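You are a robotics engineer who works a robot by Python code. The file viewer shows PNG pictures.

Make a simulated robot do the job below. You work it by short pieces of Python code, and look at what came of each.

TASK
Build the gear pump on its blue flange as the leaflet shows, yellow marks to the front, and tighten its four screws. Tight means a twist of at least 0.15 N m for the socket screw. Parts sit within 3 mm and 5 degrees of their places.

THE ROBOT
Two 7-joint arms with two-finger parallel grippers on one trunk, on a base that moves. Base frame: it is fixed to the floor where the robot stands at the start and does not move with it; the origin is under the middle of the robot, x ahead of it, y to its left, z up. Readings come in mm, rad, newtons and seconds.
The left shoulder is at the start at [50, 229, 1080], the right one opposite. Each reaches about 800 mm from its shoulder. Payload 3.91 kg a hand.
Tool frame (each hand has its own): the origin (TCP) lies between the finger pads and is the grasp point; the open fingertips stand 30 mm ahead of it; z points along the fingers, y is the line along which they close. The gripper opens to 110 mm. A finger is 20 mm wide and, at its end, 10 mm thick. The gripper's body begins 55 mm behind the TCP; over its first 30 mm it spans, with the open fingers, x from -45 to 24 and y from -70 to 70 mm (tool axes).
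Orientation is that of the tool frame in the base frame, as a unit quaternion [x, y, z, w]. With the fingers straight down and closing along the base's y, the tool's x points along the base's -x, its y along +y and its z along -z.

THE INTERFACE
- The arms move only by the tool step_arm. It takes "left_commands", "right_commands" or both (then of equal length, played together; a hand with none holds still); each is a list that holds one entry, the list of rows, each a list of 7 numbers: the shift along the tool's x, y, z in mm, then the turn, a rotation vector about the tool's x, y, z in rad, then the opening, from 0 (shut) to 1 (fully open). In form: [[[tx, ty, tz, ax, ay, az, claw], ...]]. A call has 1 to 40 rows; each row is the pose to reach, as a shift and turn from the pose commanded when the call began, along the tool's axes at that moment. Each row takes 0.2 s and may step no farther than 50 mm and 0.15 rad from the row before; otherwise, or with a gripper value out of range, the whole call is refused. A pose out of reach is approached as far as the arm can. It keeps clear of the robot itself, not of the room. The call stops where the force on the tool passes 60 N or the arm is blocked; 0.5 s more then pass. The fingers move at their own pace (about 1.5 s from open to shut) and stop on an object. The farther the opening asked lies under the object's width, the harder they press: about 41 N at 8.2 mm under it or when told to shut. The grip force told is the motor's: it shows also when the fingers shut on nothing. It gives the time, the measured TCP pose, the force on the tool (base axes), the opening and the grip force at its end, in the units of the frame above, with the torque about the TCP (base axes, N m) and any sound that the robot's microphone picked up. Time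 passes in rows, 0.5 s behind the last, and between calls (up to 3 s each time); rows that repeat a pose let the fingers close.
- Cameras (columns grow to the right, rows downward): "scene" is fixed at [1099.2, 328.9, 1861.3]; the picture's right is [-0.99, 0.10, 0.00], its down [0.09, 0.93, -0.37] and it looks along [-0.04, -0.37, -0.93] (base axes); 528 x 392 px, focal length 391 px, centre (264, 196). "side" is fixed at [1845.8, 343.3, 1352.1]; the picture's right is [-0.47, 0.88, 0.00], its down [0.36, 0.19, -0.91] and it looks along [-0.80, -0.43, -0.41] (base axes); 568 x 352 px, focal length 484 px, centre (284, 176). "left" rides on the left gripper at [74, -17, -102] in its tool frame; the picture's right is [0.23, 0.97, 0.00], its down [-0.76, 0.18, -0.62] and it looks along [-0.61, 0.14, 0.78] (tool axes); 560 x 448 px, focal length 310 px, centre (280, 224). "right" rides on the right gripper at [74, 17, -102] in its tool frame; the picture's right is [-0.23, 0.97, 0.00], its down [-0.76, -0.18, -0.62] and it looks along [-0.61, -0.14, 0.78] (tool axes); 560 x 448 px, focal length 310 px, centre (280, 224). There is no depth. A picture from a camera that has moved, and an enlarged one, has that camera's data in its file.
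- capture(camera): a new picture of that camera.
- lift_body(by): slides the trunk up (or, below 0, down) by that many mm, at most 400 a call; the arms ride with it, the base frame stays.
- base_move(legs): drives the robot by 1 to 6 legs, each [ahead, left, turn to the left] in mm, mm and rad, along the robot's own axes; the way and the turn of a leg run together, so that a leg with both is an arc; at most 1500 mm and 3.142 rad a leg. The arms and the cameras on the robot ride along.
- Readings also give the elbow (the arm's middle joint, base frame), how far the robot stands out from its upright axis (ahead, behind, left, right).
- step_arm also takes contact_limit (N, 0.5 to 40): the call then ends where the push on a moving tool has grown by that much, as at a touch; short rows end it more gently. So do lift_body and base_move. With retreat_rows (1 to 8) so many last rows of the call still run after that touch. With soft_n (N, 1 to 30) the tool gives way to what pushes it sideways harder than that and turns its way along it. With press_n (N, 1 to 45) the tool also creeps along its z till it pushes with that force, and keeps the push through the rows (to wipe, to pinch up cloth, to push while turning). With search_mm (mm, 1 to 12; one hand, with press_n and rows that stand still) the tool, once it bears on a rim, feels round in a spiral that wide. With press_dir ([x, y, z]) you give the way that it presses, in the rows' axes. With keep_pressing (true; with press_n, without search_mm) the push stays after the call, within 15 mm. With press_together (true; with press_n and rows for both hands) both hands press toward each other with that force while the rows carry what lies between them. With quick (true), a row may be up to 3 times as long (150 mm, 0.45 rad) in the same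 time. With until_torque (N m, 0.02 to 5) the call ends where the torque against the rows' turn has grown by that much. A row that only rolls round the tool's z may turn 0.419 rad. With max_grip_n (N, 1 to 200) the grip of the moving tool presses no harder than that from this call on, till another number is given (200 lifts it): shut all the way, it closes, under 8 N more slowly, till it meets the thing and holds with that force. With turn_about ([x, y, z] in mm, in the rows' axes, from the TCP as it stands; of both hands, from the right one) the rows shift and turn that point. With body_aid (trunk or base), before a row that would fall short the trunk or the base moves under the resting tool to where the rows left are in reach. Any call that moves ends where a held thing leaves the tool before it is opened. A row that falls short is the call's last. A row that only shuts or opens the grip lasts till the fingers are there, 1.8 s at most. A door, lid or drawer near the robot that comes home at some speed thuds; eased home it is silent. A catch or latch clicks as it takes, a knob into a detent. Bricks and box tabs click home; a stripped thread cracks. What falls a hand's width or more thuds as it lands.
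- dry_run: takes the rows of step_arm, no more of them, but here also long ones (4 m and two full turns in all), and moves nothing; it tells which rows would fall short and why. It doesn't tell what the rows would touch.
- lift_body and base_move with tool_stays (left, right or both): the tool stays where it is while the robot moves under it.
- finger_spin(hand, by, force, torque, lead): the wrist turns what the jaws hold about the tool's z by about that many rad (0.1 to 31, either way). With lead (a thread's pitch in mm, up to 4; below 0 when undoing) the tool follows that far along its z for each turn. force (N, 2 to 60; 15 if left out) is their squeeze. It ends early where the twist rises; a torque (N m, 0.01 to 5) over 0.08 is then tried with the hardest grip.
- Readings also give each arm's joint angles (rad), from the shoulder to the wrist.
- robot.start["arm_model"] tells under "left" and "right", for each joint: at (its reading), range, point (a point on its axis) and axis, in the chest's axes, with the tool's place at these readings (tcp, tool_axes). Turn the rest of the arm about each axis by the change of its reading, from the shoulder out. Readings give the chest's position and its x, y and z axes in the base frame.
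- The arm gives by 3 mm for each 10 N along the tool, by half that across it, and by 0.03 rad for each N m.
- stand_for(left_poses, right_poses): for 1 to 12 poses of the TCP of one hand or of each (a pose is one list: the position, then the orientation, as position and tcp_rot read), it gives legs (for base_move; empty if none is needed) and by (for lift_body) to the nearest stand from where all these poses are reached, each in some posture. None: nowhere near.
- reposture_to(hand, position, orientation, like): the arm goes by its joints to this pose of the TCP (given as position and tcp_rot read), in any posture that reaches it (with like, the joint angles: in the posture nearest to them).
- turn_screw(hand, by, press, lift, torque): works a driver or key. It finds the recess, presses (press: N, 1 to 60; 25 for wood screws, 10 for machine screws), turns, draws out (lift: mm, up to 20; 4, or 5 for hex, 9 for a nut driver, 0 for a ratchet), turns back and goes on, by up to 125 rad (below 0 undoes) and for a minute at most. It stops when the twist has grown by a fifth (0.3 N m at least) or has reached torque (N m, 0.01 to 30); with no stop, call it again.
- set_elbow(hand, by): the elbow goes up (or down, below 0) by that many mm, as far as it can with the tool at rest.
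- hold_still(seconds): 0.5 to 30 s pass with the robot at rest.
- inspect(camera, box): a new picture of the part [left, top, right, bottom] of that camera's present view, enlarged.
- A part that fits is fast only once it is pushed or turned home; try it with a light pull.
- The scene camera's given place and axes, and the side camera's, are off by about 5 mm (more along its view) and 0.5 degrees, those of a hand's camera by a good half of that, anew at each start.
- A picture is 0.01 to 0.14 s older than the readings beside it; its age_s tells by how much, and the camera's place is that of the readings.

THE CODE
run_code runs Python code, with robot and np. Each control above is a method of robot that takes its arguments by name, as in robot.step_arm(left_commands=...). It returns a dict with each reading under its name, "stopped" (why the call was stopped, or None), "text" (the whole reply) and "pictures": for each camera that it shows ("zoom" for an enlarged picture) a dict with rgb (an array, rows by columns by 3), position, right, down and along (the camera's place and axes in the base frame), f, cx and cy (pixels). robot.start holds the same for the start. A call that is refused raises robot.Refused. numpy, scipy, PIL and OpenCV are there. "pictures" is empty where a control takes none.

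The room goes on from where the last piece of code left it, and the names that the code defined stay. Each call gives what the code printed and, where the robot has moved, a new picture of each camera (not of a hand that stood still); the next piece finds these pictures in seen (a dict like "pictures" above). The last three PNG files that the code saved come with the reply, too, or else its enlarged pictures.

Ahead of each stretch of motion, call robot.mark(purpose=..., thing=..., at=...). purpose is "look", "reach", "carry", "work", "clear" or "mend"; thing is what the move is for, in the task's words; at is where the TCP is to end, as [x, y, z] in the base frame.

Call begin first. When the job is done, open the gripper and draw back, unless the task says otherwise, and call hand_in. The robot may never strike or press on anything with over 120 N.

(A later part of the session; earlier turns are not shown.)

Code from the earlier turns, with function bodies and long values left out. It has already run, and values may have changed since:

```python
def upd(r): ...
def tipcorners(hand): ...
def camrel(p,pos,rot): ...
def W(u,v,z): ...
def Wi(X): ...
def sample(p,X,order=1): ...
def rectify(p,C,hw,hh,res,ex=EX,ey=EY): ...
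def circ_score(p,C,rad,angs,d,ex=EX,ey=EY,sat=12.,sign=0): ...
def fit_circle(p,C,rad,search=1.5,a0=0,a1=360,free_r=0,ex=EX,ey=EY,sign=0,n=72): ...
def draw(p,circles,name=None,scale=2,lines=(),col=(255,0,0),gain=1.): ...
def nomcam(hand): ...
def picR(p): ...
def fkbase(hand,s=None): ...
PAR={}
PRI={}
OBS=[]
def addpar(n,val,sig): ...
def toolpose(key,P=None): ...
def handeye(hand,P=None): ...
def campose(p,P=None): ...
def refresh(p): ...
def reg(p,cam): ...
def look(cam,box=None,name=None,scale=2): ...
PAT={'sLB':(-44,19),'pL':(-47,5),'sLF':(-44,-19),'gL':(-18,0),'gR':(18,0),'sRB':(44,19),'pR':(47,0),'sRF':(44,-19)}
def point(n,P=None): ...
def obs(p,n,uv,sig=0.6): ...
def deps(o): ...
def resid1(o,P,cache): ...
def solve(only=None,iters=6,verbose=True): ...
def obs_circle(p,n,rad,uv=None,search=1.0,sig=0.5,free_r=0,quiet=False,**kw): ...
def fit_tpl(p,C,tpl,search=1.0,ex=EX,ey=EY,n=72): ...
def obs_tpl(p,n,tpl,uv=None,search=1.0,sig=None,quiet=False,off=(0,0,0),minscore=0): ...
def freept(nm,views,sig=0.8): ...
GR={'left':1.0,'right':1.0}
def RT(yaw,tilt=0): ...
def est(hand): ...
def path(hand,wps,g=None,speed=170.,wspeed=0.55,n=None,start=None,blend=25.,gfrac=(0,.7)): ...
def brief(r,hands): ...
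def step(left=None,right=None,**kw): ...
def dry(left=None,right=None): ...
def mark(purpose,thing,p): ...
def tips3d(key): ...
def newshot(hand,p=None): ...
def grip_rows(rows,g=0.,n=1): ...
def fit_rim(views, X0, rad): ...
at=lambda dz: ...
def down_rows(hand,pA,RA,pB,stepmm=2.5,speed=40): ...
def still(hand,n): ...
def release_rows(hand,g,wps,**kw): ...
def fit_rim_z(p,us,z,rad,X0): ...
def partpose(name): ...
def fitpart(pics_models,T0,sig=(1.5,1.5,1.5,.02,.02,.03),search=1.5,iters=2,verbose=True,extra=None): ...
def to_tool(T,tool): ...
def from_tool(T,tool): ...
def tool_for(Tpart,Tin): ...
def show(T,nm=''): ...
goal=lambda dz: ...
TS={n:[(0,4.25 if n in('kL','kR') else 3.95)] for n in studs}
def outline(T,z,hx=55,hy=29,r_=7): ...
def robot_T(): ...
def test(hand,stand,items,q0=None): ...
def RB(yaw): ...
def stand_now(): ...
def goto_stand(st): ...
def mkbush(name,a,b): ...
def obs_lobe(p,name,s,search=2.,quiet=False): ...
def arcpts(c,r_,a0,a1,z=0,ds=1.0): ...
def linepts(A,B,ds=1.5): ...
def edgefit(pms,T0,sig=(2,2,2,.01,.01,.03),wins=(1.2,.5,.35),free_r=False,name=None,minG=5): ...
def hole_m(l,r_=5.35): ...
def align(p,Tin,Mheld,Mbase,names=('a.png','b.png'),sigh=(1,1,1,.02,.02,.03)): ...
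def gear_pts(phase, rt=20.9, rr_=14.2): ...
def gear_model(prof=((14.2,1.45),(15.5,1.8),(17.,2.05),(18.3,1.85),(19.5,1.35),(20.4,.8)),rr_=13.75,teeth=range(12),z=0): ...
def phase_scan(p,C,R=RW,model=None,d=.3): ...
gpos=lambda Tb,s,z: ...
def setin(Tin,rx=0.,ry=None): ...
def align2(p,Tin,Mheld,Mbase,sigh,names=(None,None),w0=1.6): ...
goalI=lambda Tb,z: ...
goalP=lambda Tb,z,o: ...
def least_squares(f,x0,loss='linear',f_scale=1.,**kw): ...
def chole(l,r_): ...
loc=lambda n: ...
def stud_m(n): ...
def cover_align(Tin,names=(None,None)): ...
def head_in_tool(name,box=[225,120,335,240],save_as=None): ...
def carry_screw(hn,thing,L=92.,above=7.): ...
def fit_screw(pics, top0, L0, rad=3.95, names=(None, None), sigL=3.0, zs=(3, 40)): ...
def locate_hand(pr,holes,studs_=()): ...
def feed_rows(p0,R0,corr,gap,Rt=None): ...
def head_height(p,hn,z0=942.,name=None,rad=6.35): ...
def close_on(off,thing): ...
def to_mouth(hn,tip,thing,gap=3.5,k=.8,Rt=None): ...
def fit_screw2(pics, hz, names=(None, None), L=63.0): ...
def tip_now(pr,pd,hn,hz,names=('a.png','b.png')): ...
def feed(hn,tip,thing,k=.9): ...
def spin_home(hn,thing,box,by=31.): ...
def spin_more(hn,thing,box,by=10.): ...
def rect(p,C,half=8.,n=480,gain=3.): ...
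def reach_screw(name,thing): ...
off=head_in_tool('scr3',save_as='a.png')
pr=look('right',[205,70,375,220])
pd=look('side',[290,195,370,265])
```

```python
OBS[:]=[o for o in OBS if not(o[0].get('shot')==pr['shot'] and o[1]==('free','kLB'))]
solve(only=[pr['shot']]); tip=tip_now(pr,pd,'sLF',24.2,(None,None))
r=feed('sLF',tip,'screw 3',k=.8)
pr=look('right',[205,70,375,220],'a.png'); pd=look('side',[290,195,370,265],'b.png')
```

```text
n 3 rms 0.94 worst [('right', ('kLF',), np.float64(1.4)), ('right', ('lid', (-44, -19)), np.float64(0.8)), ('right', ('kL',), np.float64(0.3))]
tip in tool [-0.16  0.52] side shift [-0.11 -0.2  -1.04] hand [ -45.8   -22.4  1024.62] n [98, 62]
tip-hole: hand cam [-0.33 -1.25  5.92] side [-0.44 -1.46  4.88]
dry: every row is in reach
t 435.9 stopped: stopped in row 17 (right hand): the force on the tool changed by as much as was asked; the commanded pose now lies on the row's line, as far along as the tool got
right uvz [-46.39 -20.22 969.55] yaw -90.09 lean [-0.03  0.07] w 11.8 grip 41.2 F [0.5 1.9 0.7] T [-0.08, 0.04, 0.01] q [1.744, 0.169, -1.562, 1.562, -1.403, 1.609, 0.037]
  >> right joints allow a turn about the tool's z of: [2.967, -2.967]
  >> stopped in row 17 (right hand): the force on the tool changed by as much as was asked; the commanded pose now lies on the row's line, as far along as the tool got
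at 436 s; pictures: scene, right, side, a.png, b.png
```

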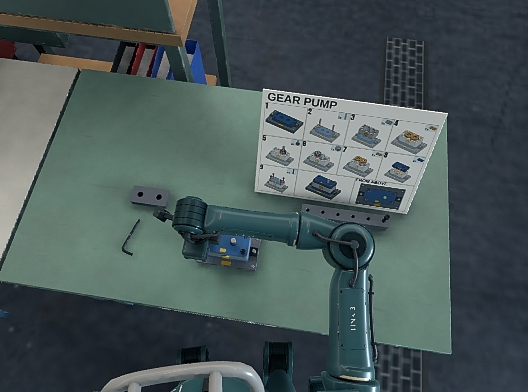

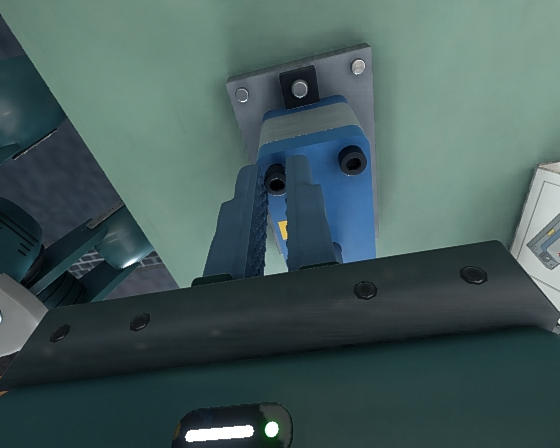

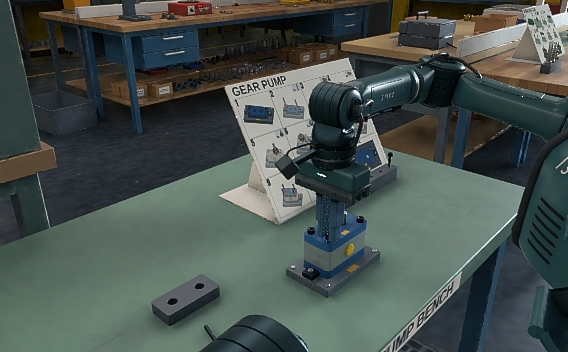

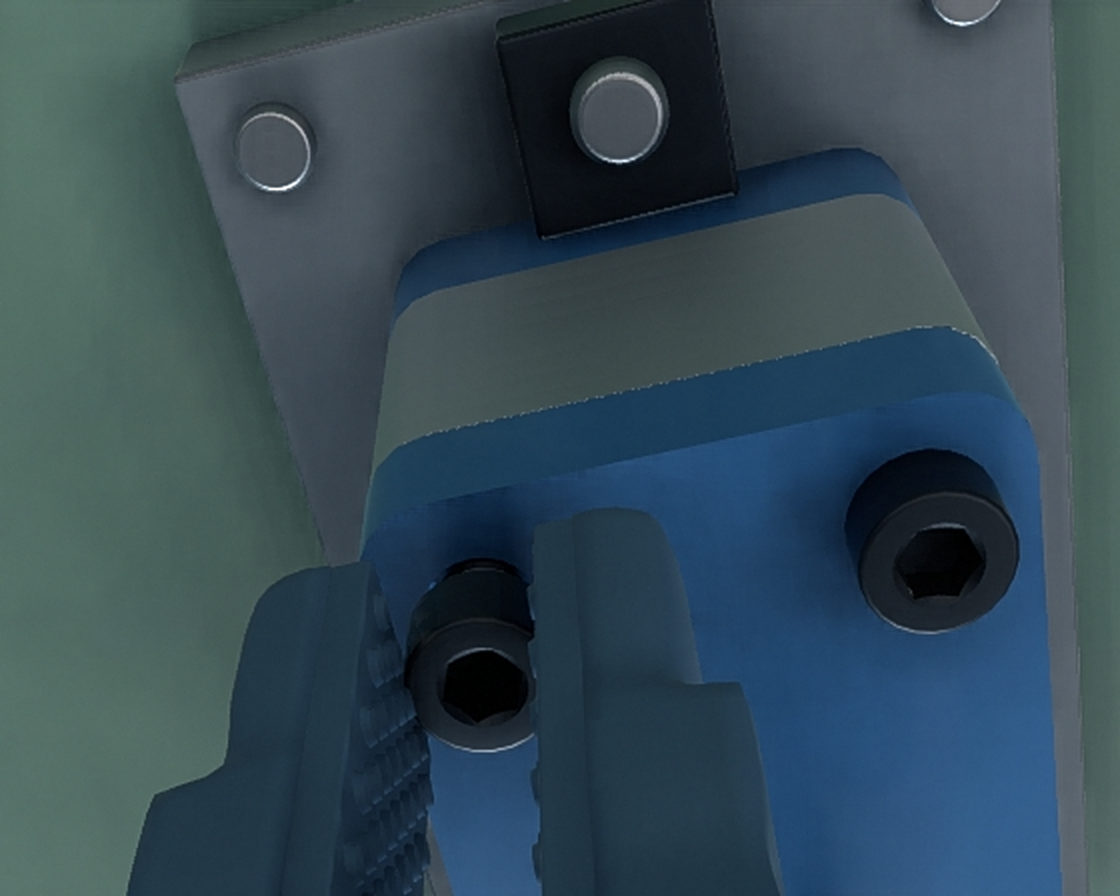

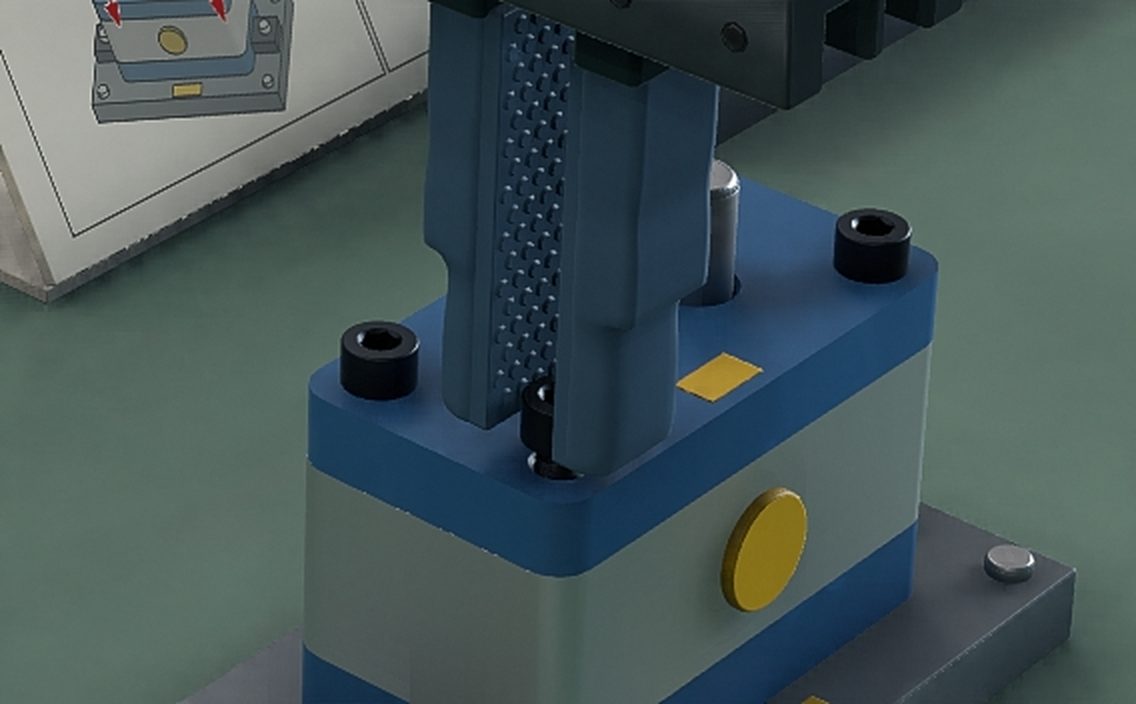

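```python
def head_obs(pr,hn,z=939.3):
    h=point(('part','lid',PAT[hn])); nm='hd'+hn
    if nm not in PAR: PAR[nm]=np.array([h[0],h[1],z]); PRI[nm]=(PAR[nm].copy(),np.array([.2,.2,.2]))
    obs_tpl(pr,('free',nm),[(0,6.35)],search=2,quiet=1)
for n in('kL','kLF'): obs_tpl(pr,('free',n),TS[n],search=2,quiet=1)
solve(only=[pr['shot']]); p,R=est('right'); print(Wi(p+R.apply([0,0,24])),Wi(point(('part','lid',PAT['sLF']))))
def spin(hn,thing,box,by=31.,lead=1.3,dz=4.):
    p,R=est('right'); mark('work',thing,p-[0,0,dz])
    r=upd(robot.finger_spin(hand='right',by=by,force=15,torque=0.25,lead=lead))
    GR['right']=r['right_gripper_width']/110; brief(r,['right'])
    pr=look('right',[205,90,355,210],'a.png')
    pd=look('side',box); head_height(pd,hn,940.,'b.png'); return r
d=(p+R.apply([0,0,24])-point(('part','lid',PAT['sLF'])))[:2]
if np.linalg.norm(d)<1.3: r=spin('sLF','screw 3',[300,215,360,265],lead=1.6,dz=4.5)
```

```text
n 2 rms 1.07 worst [('right', ('kLF',), np.float64(1.2)), ('right', ('kL',), np.float64(1.0))]
[-46.46  -20.857 945.971] [-45.32  -20.847 931.504]
t 502.1 stopped: None
right uvz [-45.68 -20.54 965.89] yaw 79.38 lean [-0.43  0.04] w 21.1 grip 0.0 F [0.7 0.3 0.3] T [0.0, 0.01, 0.04] q [2.337, -0.059, -2.3, 1.573, -0.635, 1.026, 3.014]
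  >> left_mean force: [0.11, -0.08, -0.2]
  >> right_mean force: [0.2, 0.12, -0.15]
  >> fingers rolled: 22.166
  >> strokes: 8
side sLF head top z 939.87 side miss 0.25 score 0.64
at 502 s; pictures: scene, right, side, a.png, b.png
```

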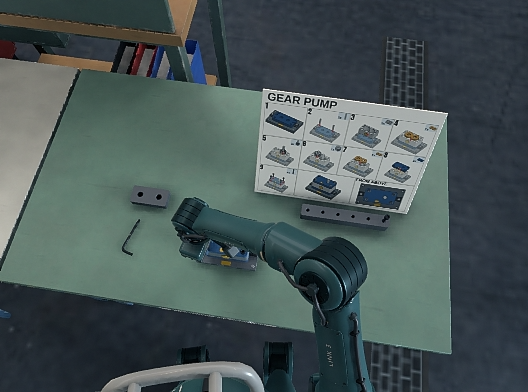

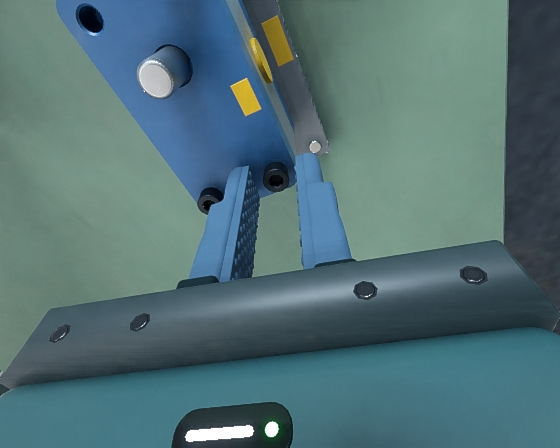

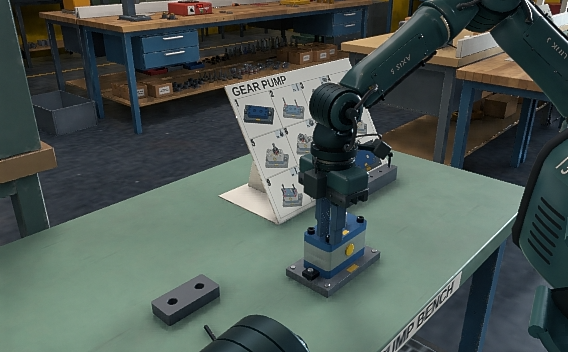

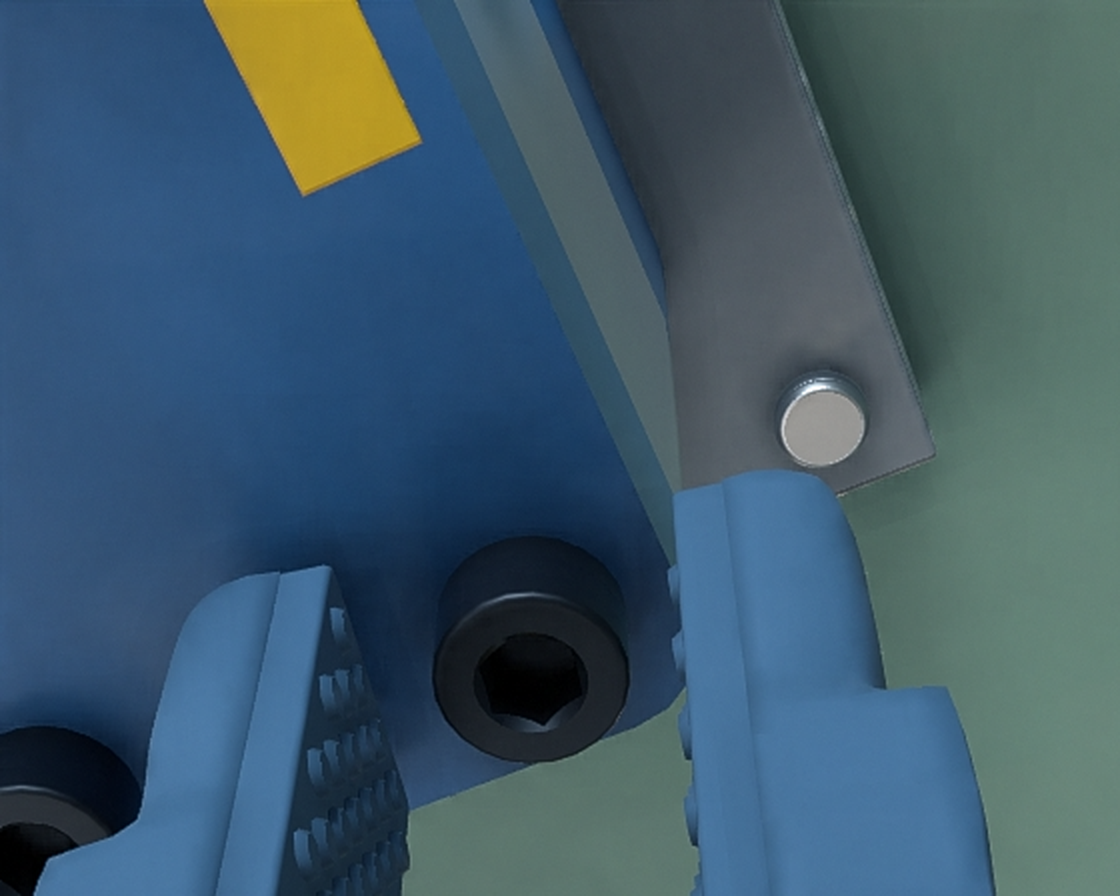

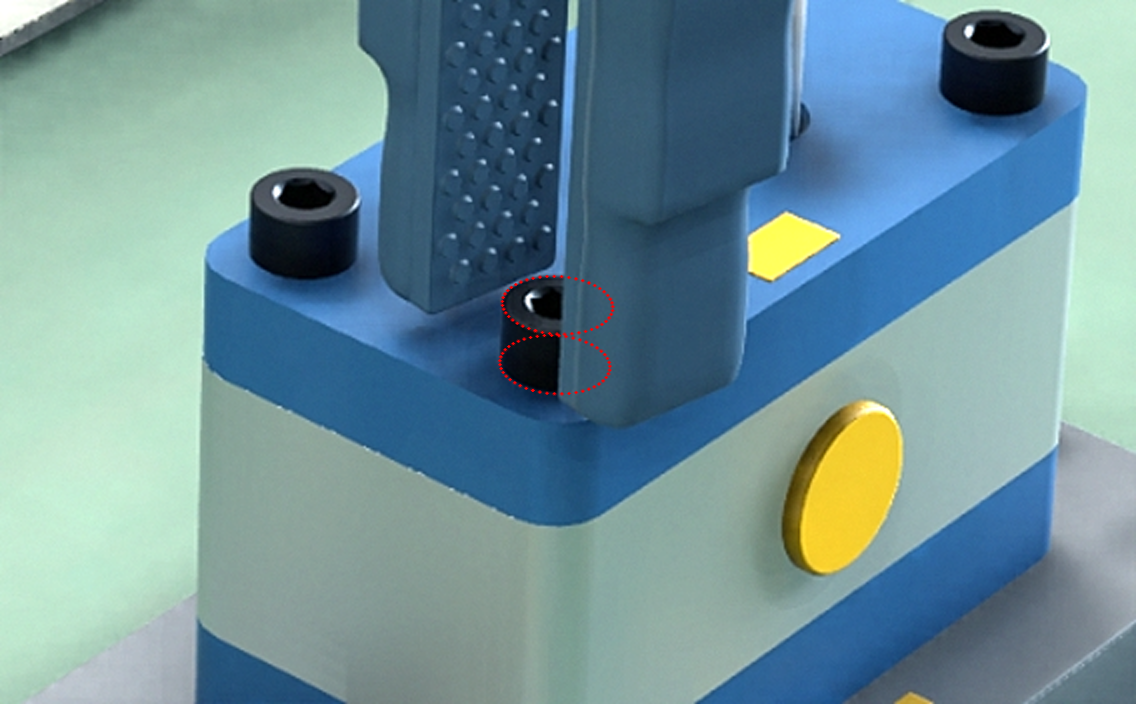

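```python
def return_stroke(hn,thing,ang,z=963.1,xy=None):
    p0,R0=est('right'); h=point(('part','lid',PAT[hn])); tgt=np.array([*(h[:2] if xy is None else xy),z]); d=R0.inv().apply(tgt-p0); g=GR['right']
    rows=[[*map(float,d*f),0,0,-a,g] for f,a in((.35,.06),(.75,.18),(1,.32))]
    n=int(np.ceil((ang-.32)/.36))
    rows+=[[*map(float,d),0,0,-float(a),g] for a in np.linspace(.32,ang,n+1)[1:]]
    if dry(right=rows):
        mark('work',thing,tgt); return step(right=rows)
pr=look('right',[205,90,355,210]); obs_tpl(pr,('free','kLF'),TS['kLF'],search=2,quiet=1); solve(only=[pr['shot']])
p,R=est('right'); h=point(('part','lid',PAT['sLF'])); C,s=fit_tpl(pr,h+[0,0,8.4],[(0,6.35)],2.); print('head in tool',R.inv().apply(C-p),Wi(p))
r=return_stroke('sLF','screw 3',3.1,z=963.4)
pr=look('right',[205,70,375,220],'a.png')
for n in('kL','kLF'): obs_tpl(pr,('free',n),TS[n],search=2,quiet=1)
solve(only=[pr['shot']]); p,R=est('right'); C,s=fit_tpl(pr,h+[0,0,8.4],[(0,6.35)],2.); print('head in tool',R.inv().apply(C-p),Wi(p))
```

```text
n 1 rms 0.04 worst [('right', ('kLF',), np.float64(0.0))]
head in tool [ 0.589 -0.106 26.067] [-45.681 -20.682 965.975]
dry: every row is in reach
t 504.6 stopped: None
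right uvz [-44.05 -20.31 963.43] yaw -102.90 lean [-0.27 -0.14] w 21.1 grip 0.1 F [-0.1  0.7 -0.2] T [0.01, 0.02, 0.0] q [1.967, 0.147, -1.85, 1.574, -1.168, 1.365, 0.195]
  >> right joints allow a turn about the tool's z of: [3.316, -3.142]
n 2 rms 0.89 worst [('right', ('kLF',), np.float64(1.0)), ('right', ('kL',), np.float64(0.7))]
head in tool [ 1.331 -0.127 23.942] [-44.082 -21.001 963.841]
at 505 s; pictures: scene, right, side, a.png
```

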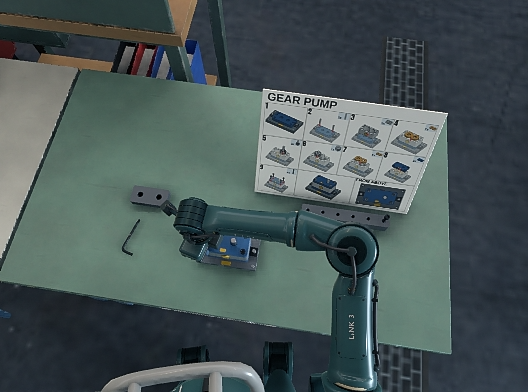

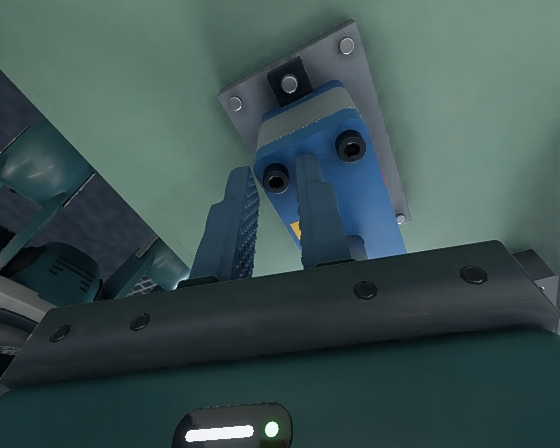

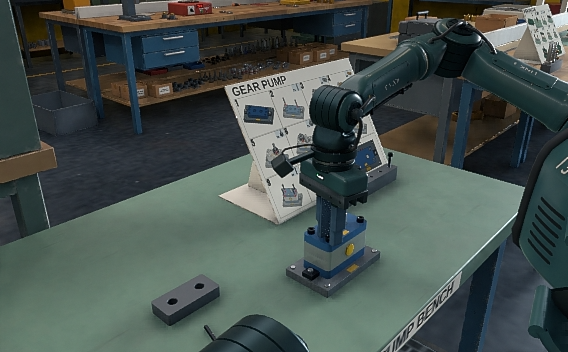

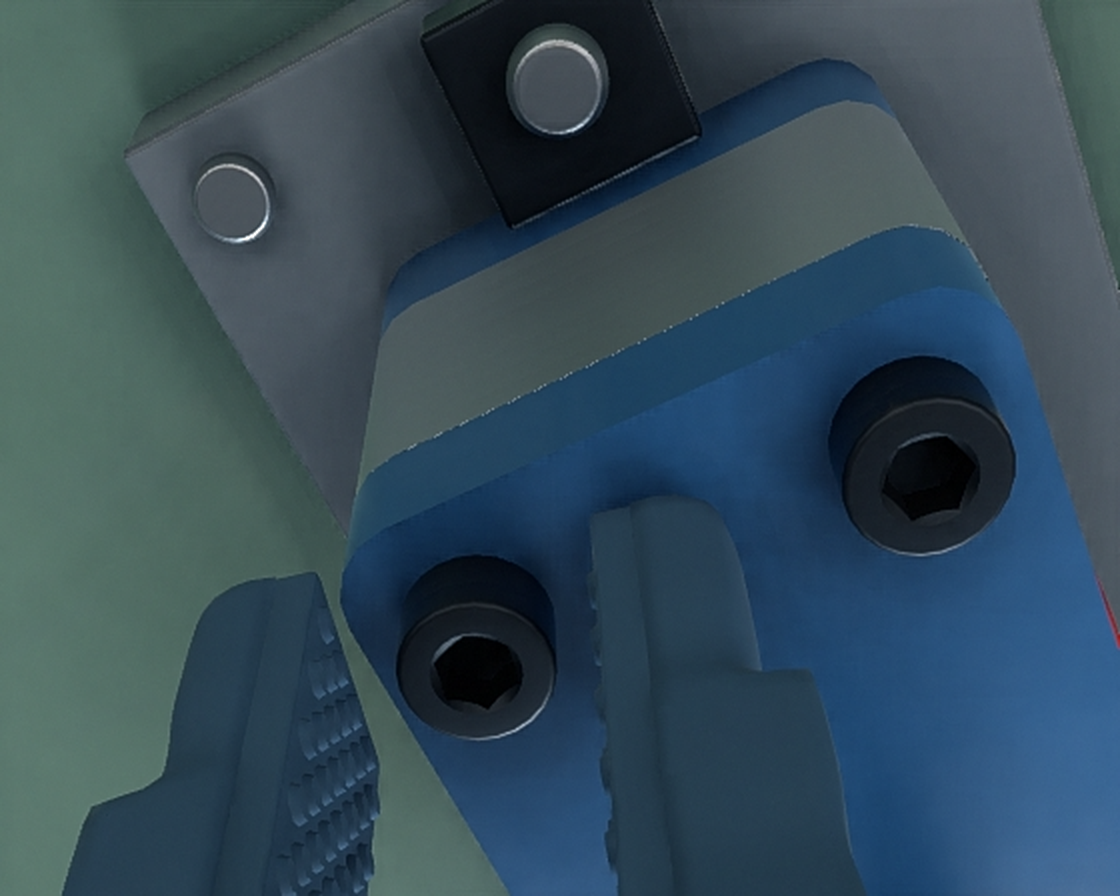

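```python
r=spin('sLF','screw 3',[300,215,360,265],by=9.,lead=1.3,dz=1.)
```

```text
t 555.3 stopped: it turns too hard, or the strokes slip, at about 0.19 N m
right uvz [-45.69 -20.91 963.93] yaw -123.40 lean [-0.59  0.26] w 20.2 grip 0.1 F [0.1 0.4 0.3] T [0.03, 0.05, -0.01] q [1.852, 0.173, -1.71, 1.58, -1.299, 1.471, 0.597]
  >> left_mean force: [0.33, 0.06, 0.23]
  >> right_mean force: [0.06, 0.17, -0.21]
  >> fingers rolled: 6.196
  >> strokes: 7
  >> stopped: it turns too hard, or the strokes slip, at about 0.19 N m
side sLF head top z 938.45 side miss 0.23 score 0.3
at 555 s; pictures: scene, right, side, a.png, b.png
```

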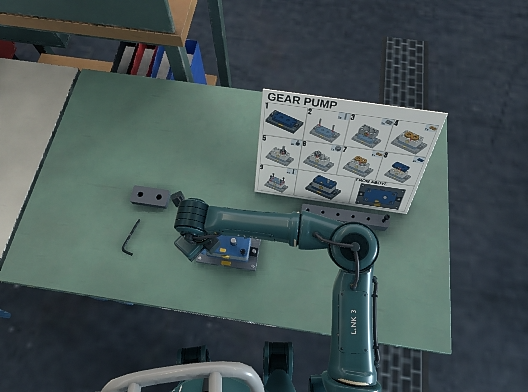

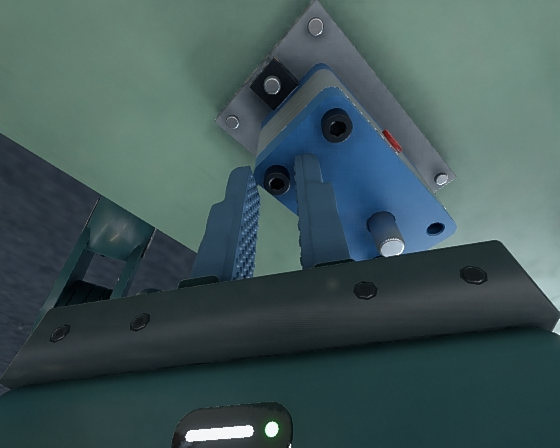

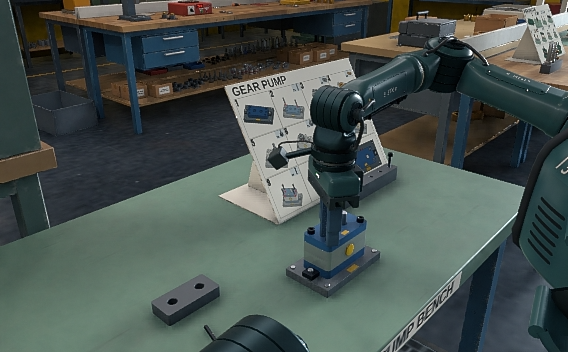

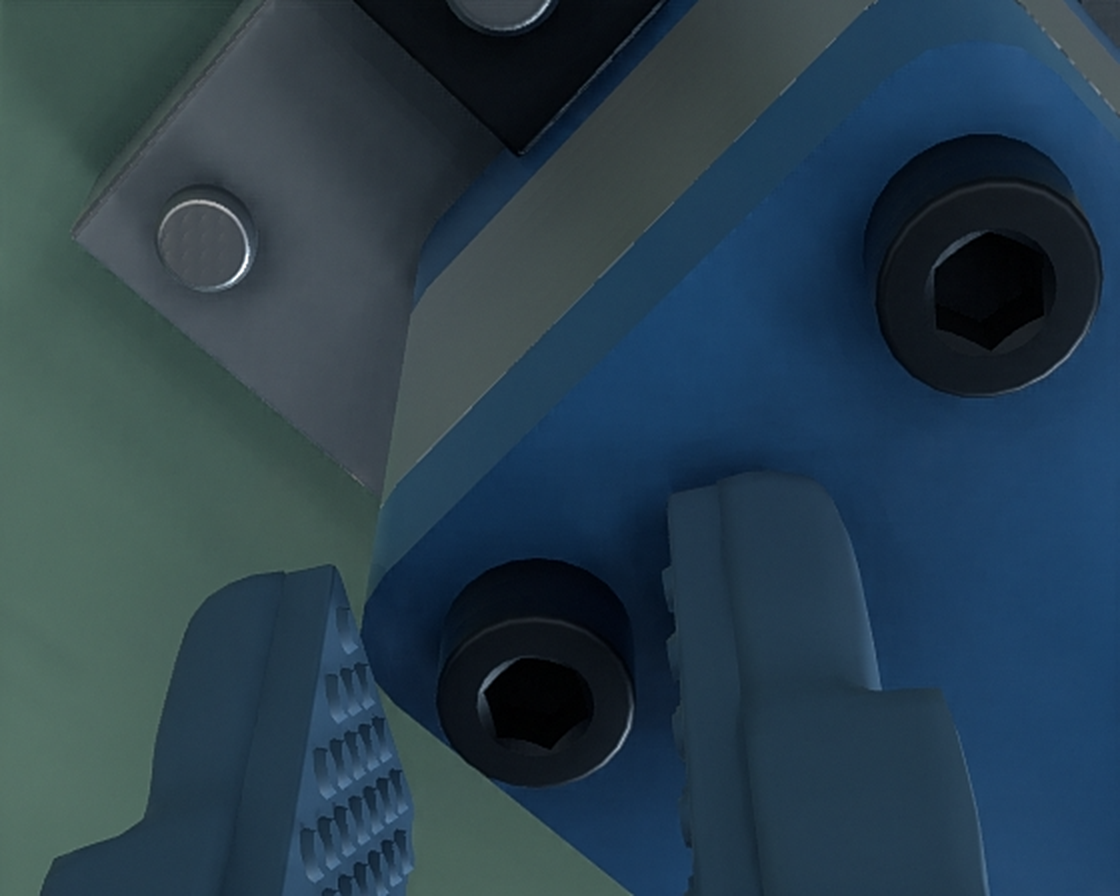

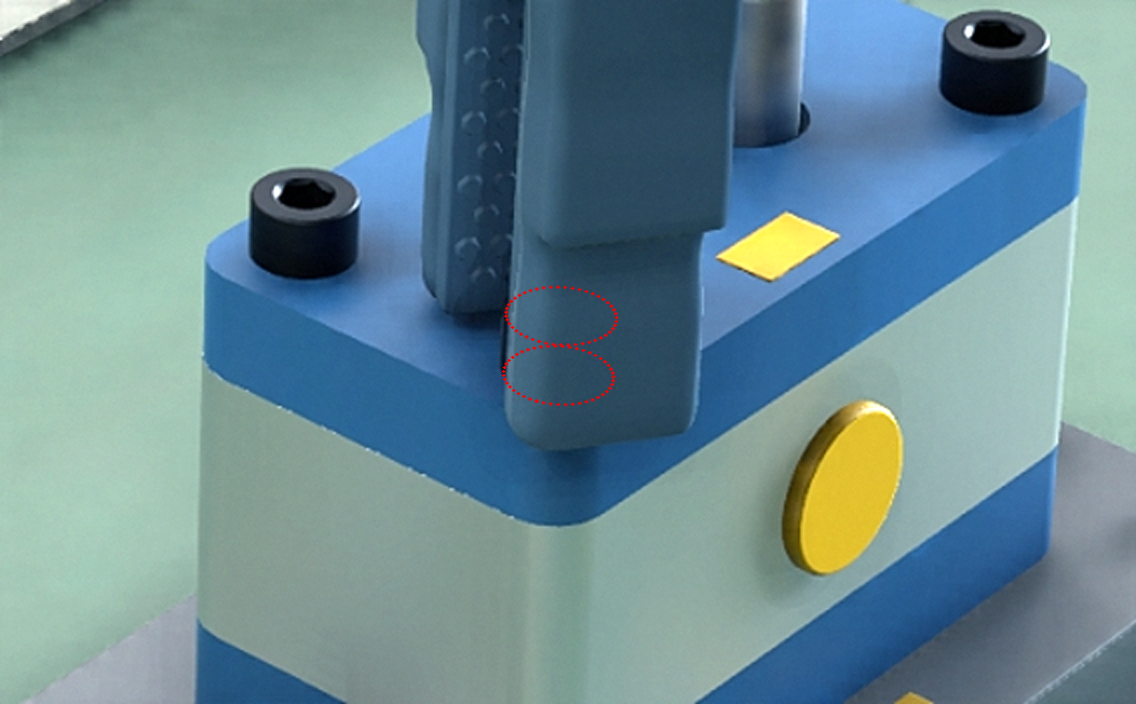

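```python
r=reach_screw('scr4','screw 4')
off=head_in_tool('scr4',save_as='a.png'); print(off)
pd=look('side',[300,205,380,260],'b.png')
for n in('sLB','sLF','sRF'): head_height(pd,n,939.5)
```

```text
19 [388.487 128.685 943.412]
dry: every row is in reach
t 559.5 stopped: None
right uvz [388.95 131.13 943.3 ] yaw -90.11 lean [-0.08 -0.19] w 23.8 grip 0.1 F [-0.2 -0.4  1. ] T [-0.02, 0.0, -0.03] q [1.798, 1.143, -1.752, 1.471, -1.477, 1.609, -1.038]
  >> right joints allow a turn about the tool's z of: [4.014, -1.92]
[ 0.347 -2.429 23.356]
side sLB head top z 939.34 side miss 0.26 score 1.44
side sLF head top z 939.32 side miss 0.28 score 1.45
side sRF head top z 939.31 side miss 0.12 score 1.44
at 560 s; pictures: scene, right, side, a.png, b.png
```

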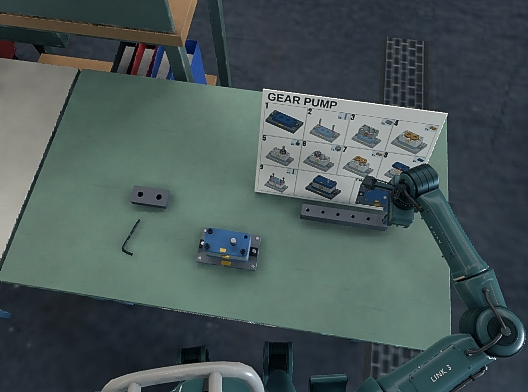

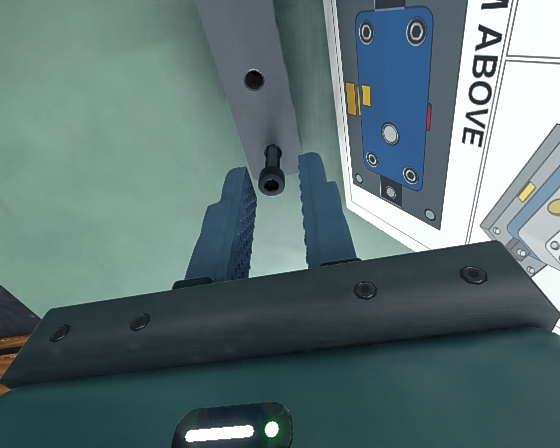

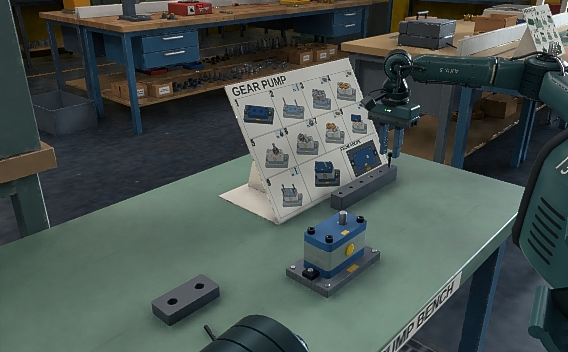

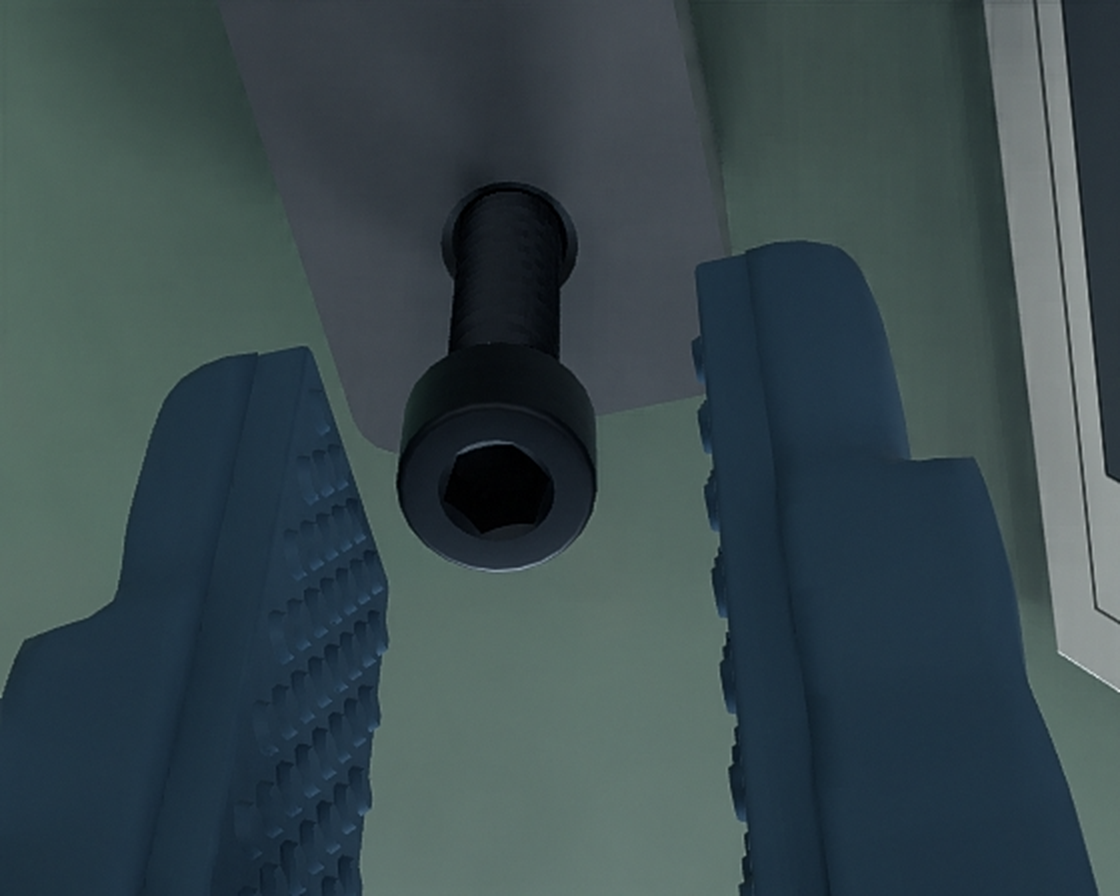

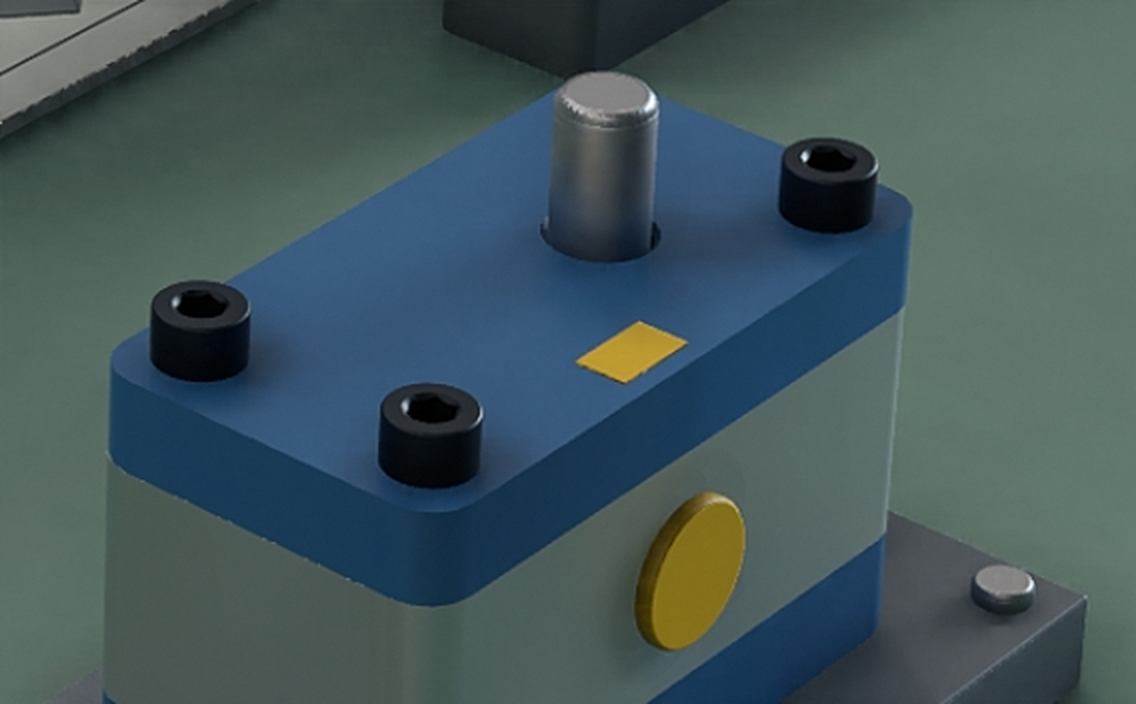

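```python
r=close_on(off+[0,0,.4],'screw 4')
off=head_in_tool('scr4',save_as='a.png'); print(off)
```

```text
t 560.2 stopped: None
right uvz [388.47 126.97 942.14] yaw -90.16 lean [-0.09 -0.19] w 12.2 grip 40.4 F [-0.3 -1.2 -0.7] T [0.02, 0.0, -0.03] q [1.798, 1.152, -1.751, 1.487, -1.478, 1.609, -1.031]
  >> right joints allow a turn about the tool's z of: [4.014, -1.92]
[ 1.31   0.142 22.952]
at 560 s; pictures: scene, right, side, a.png
```

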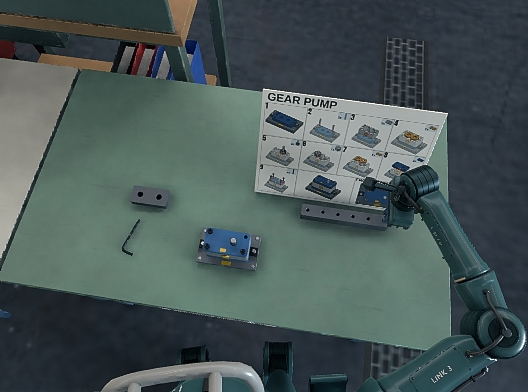

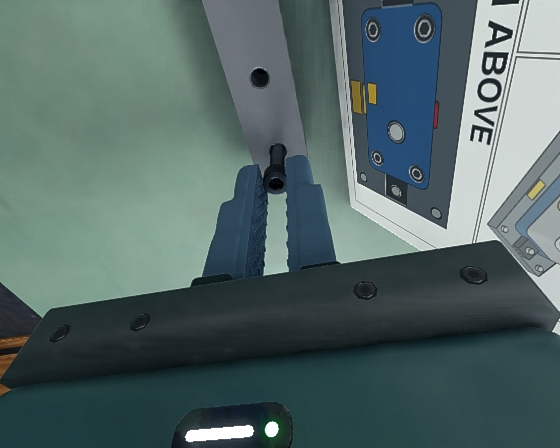

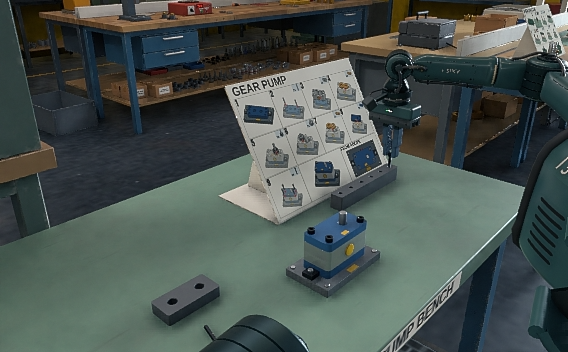

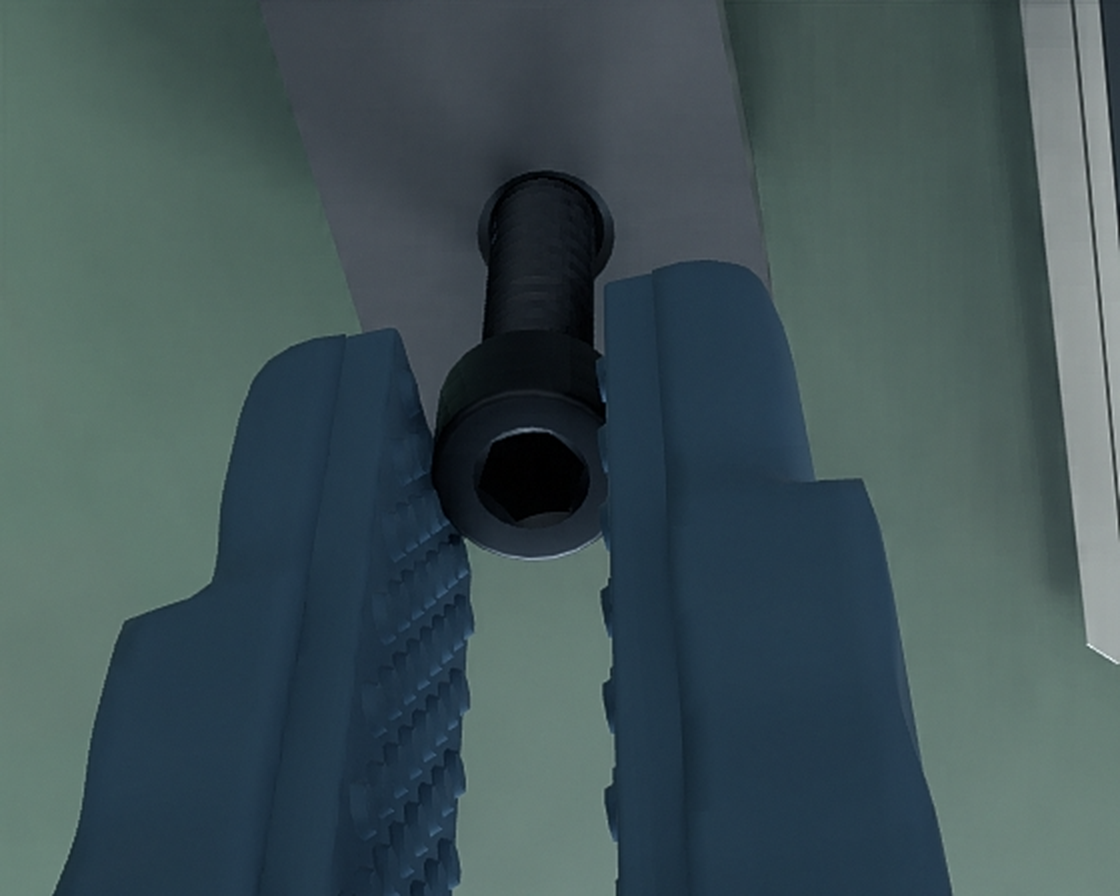

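```python
r=carry_screw('sRB','screw 4',L=86.5,above=8.)
pr=look('right',[180,70,350,220],'a.png'); pd=look('side',[305,170,385,235],'b.png')
```

```text
dry: every row is in reach
t 564.4 stopped: None
right uvz [  41.19   13.54 1025.47] yaw -89.78 lean [ 0.11 -0.01] w 12.1 grip 41.0 F [-0.2 -0.4 -1.2] T [-0.01, -0.01, 0.02] q [1.923, 0.422, -1.628, 1.653, -1.243, 1.634, -0.133]
  >> right joints allow a turn about the tool's z of: [3.665, -2.793]
at 564 s; pictures: scene, right, side, a.png, b.png
```

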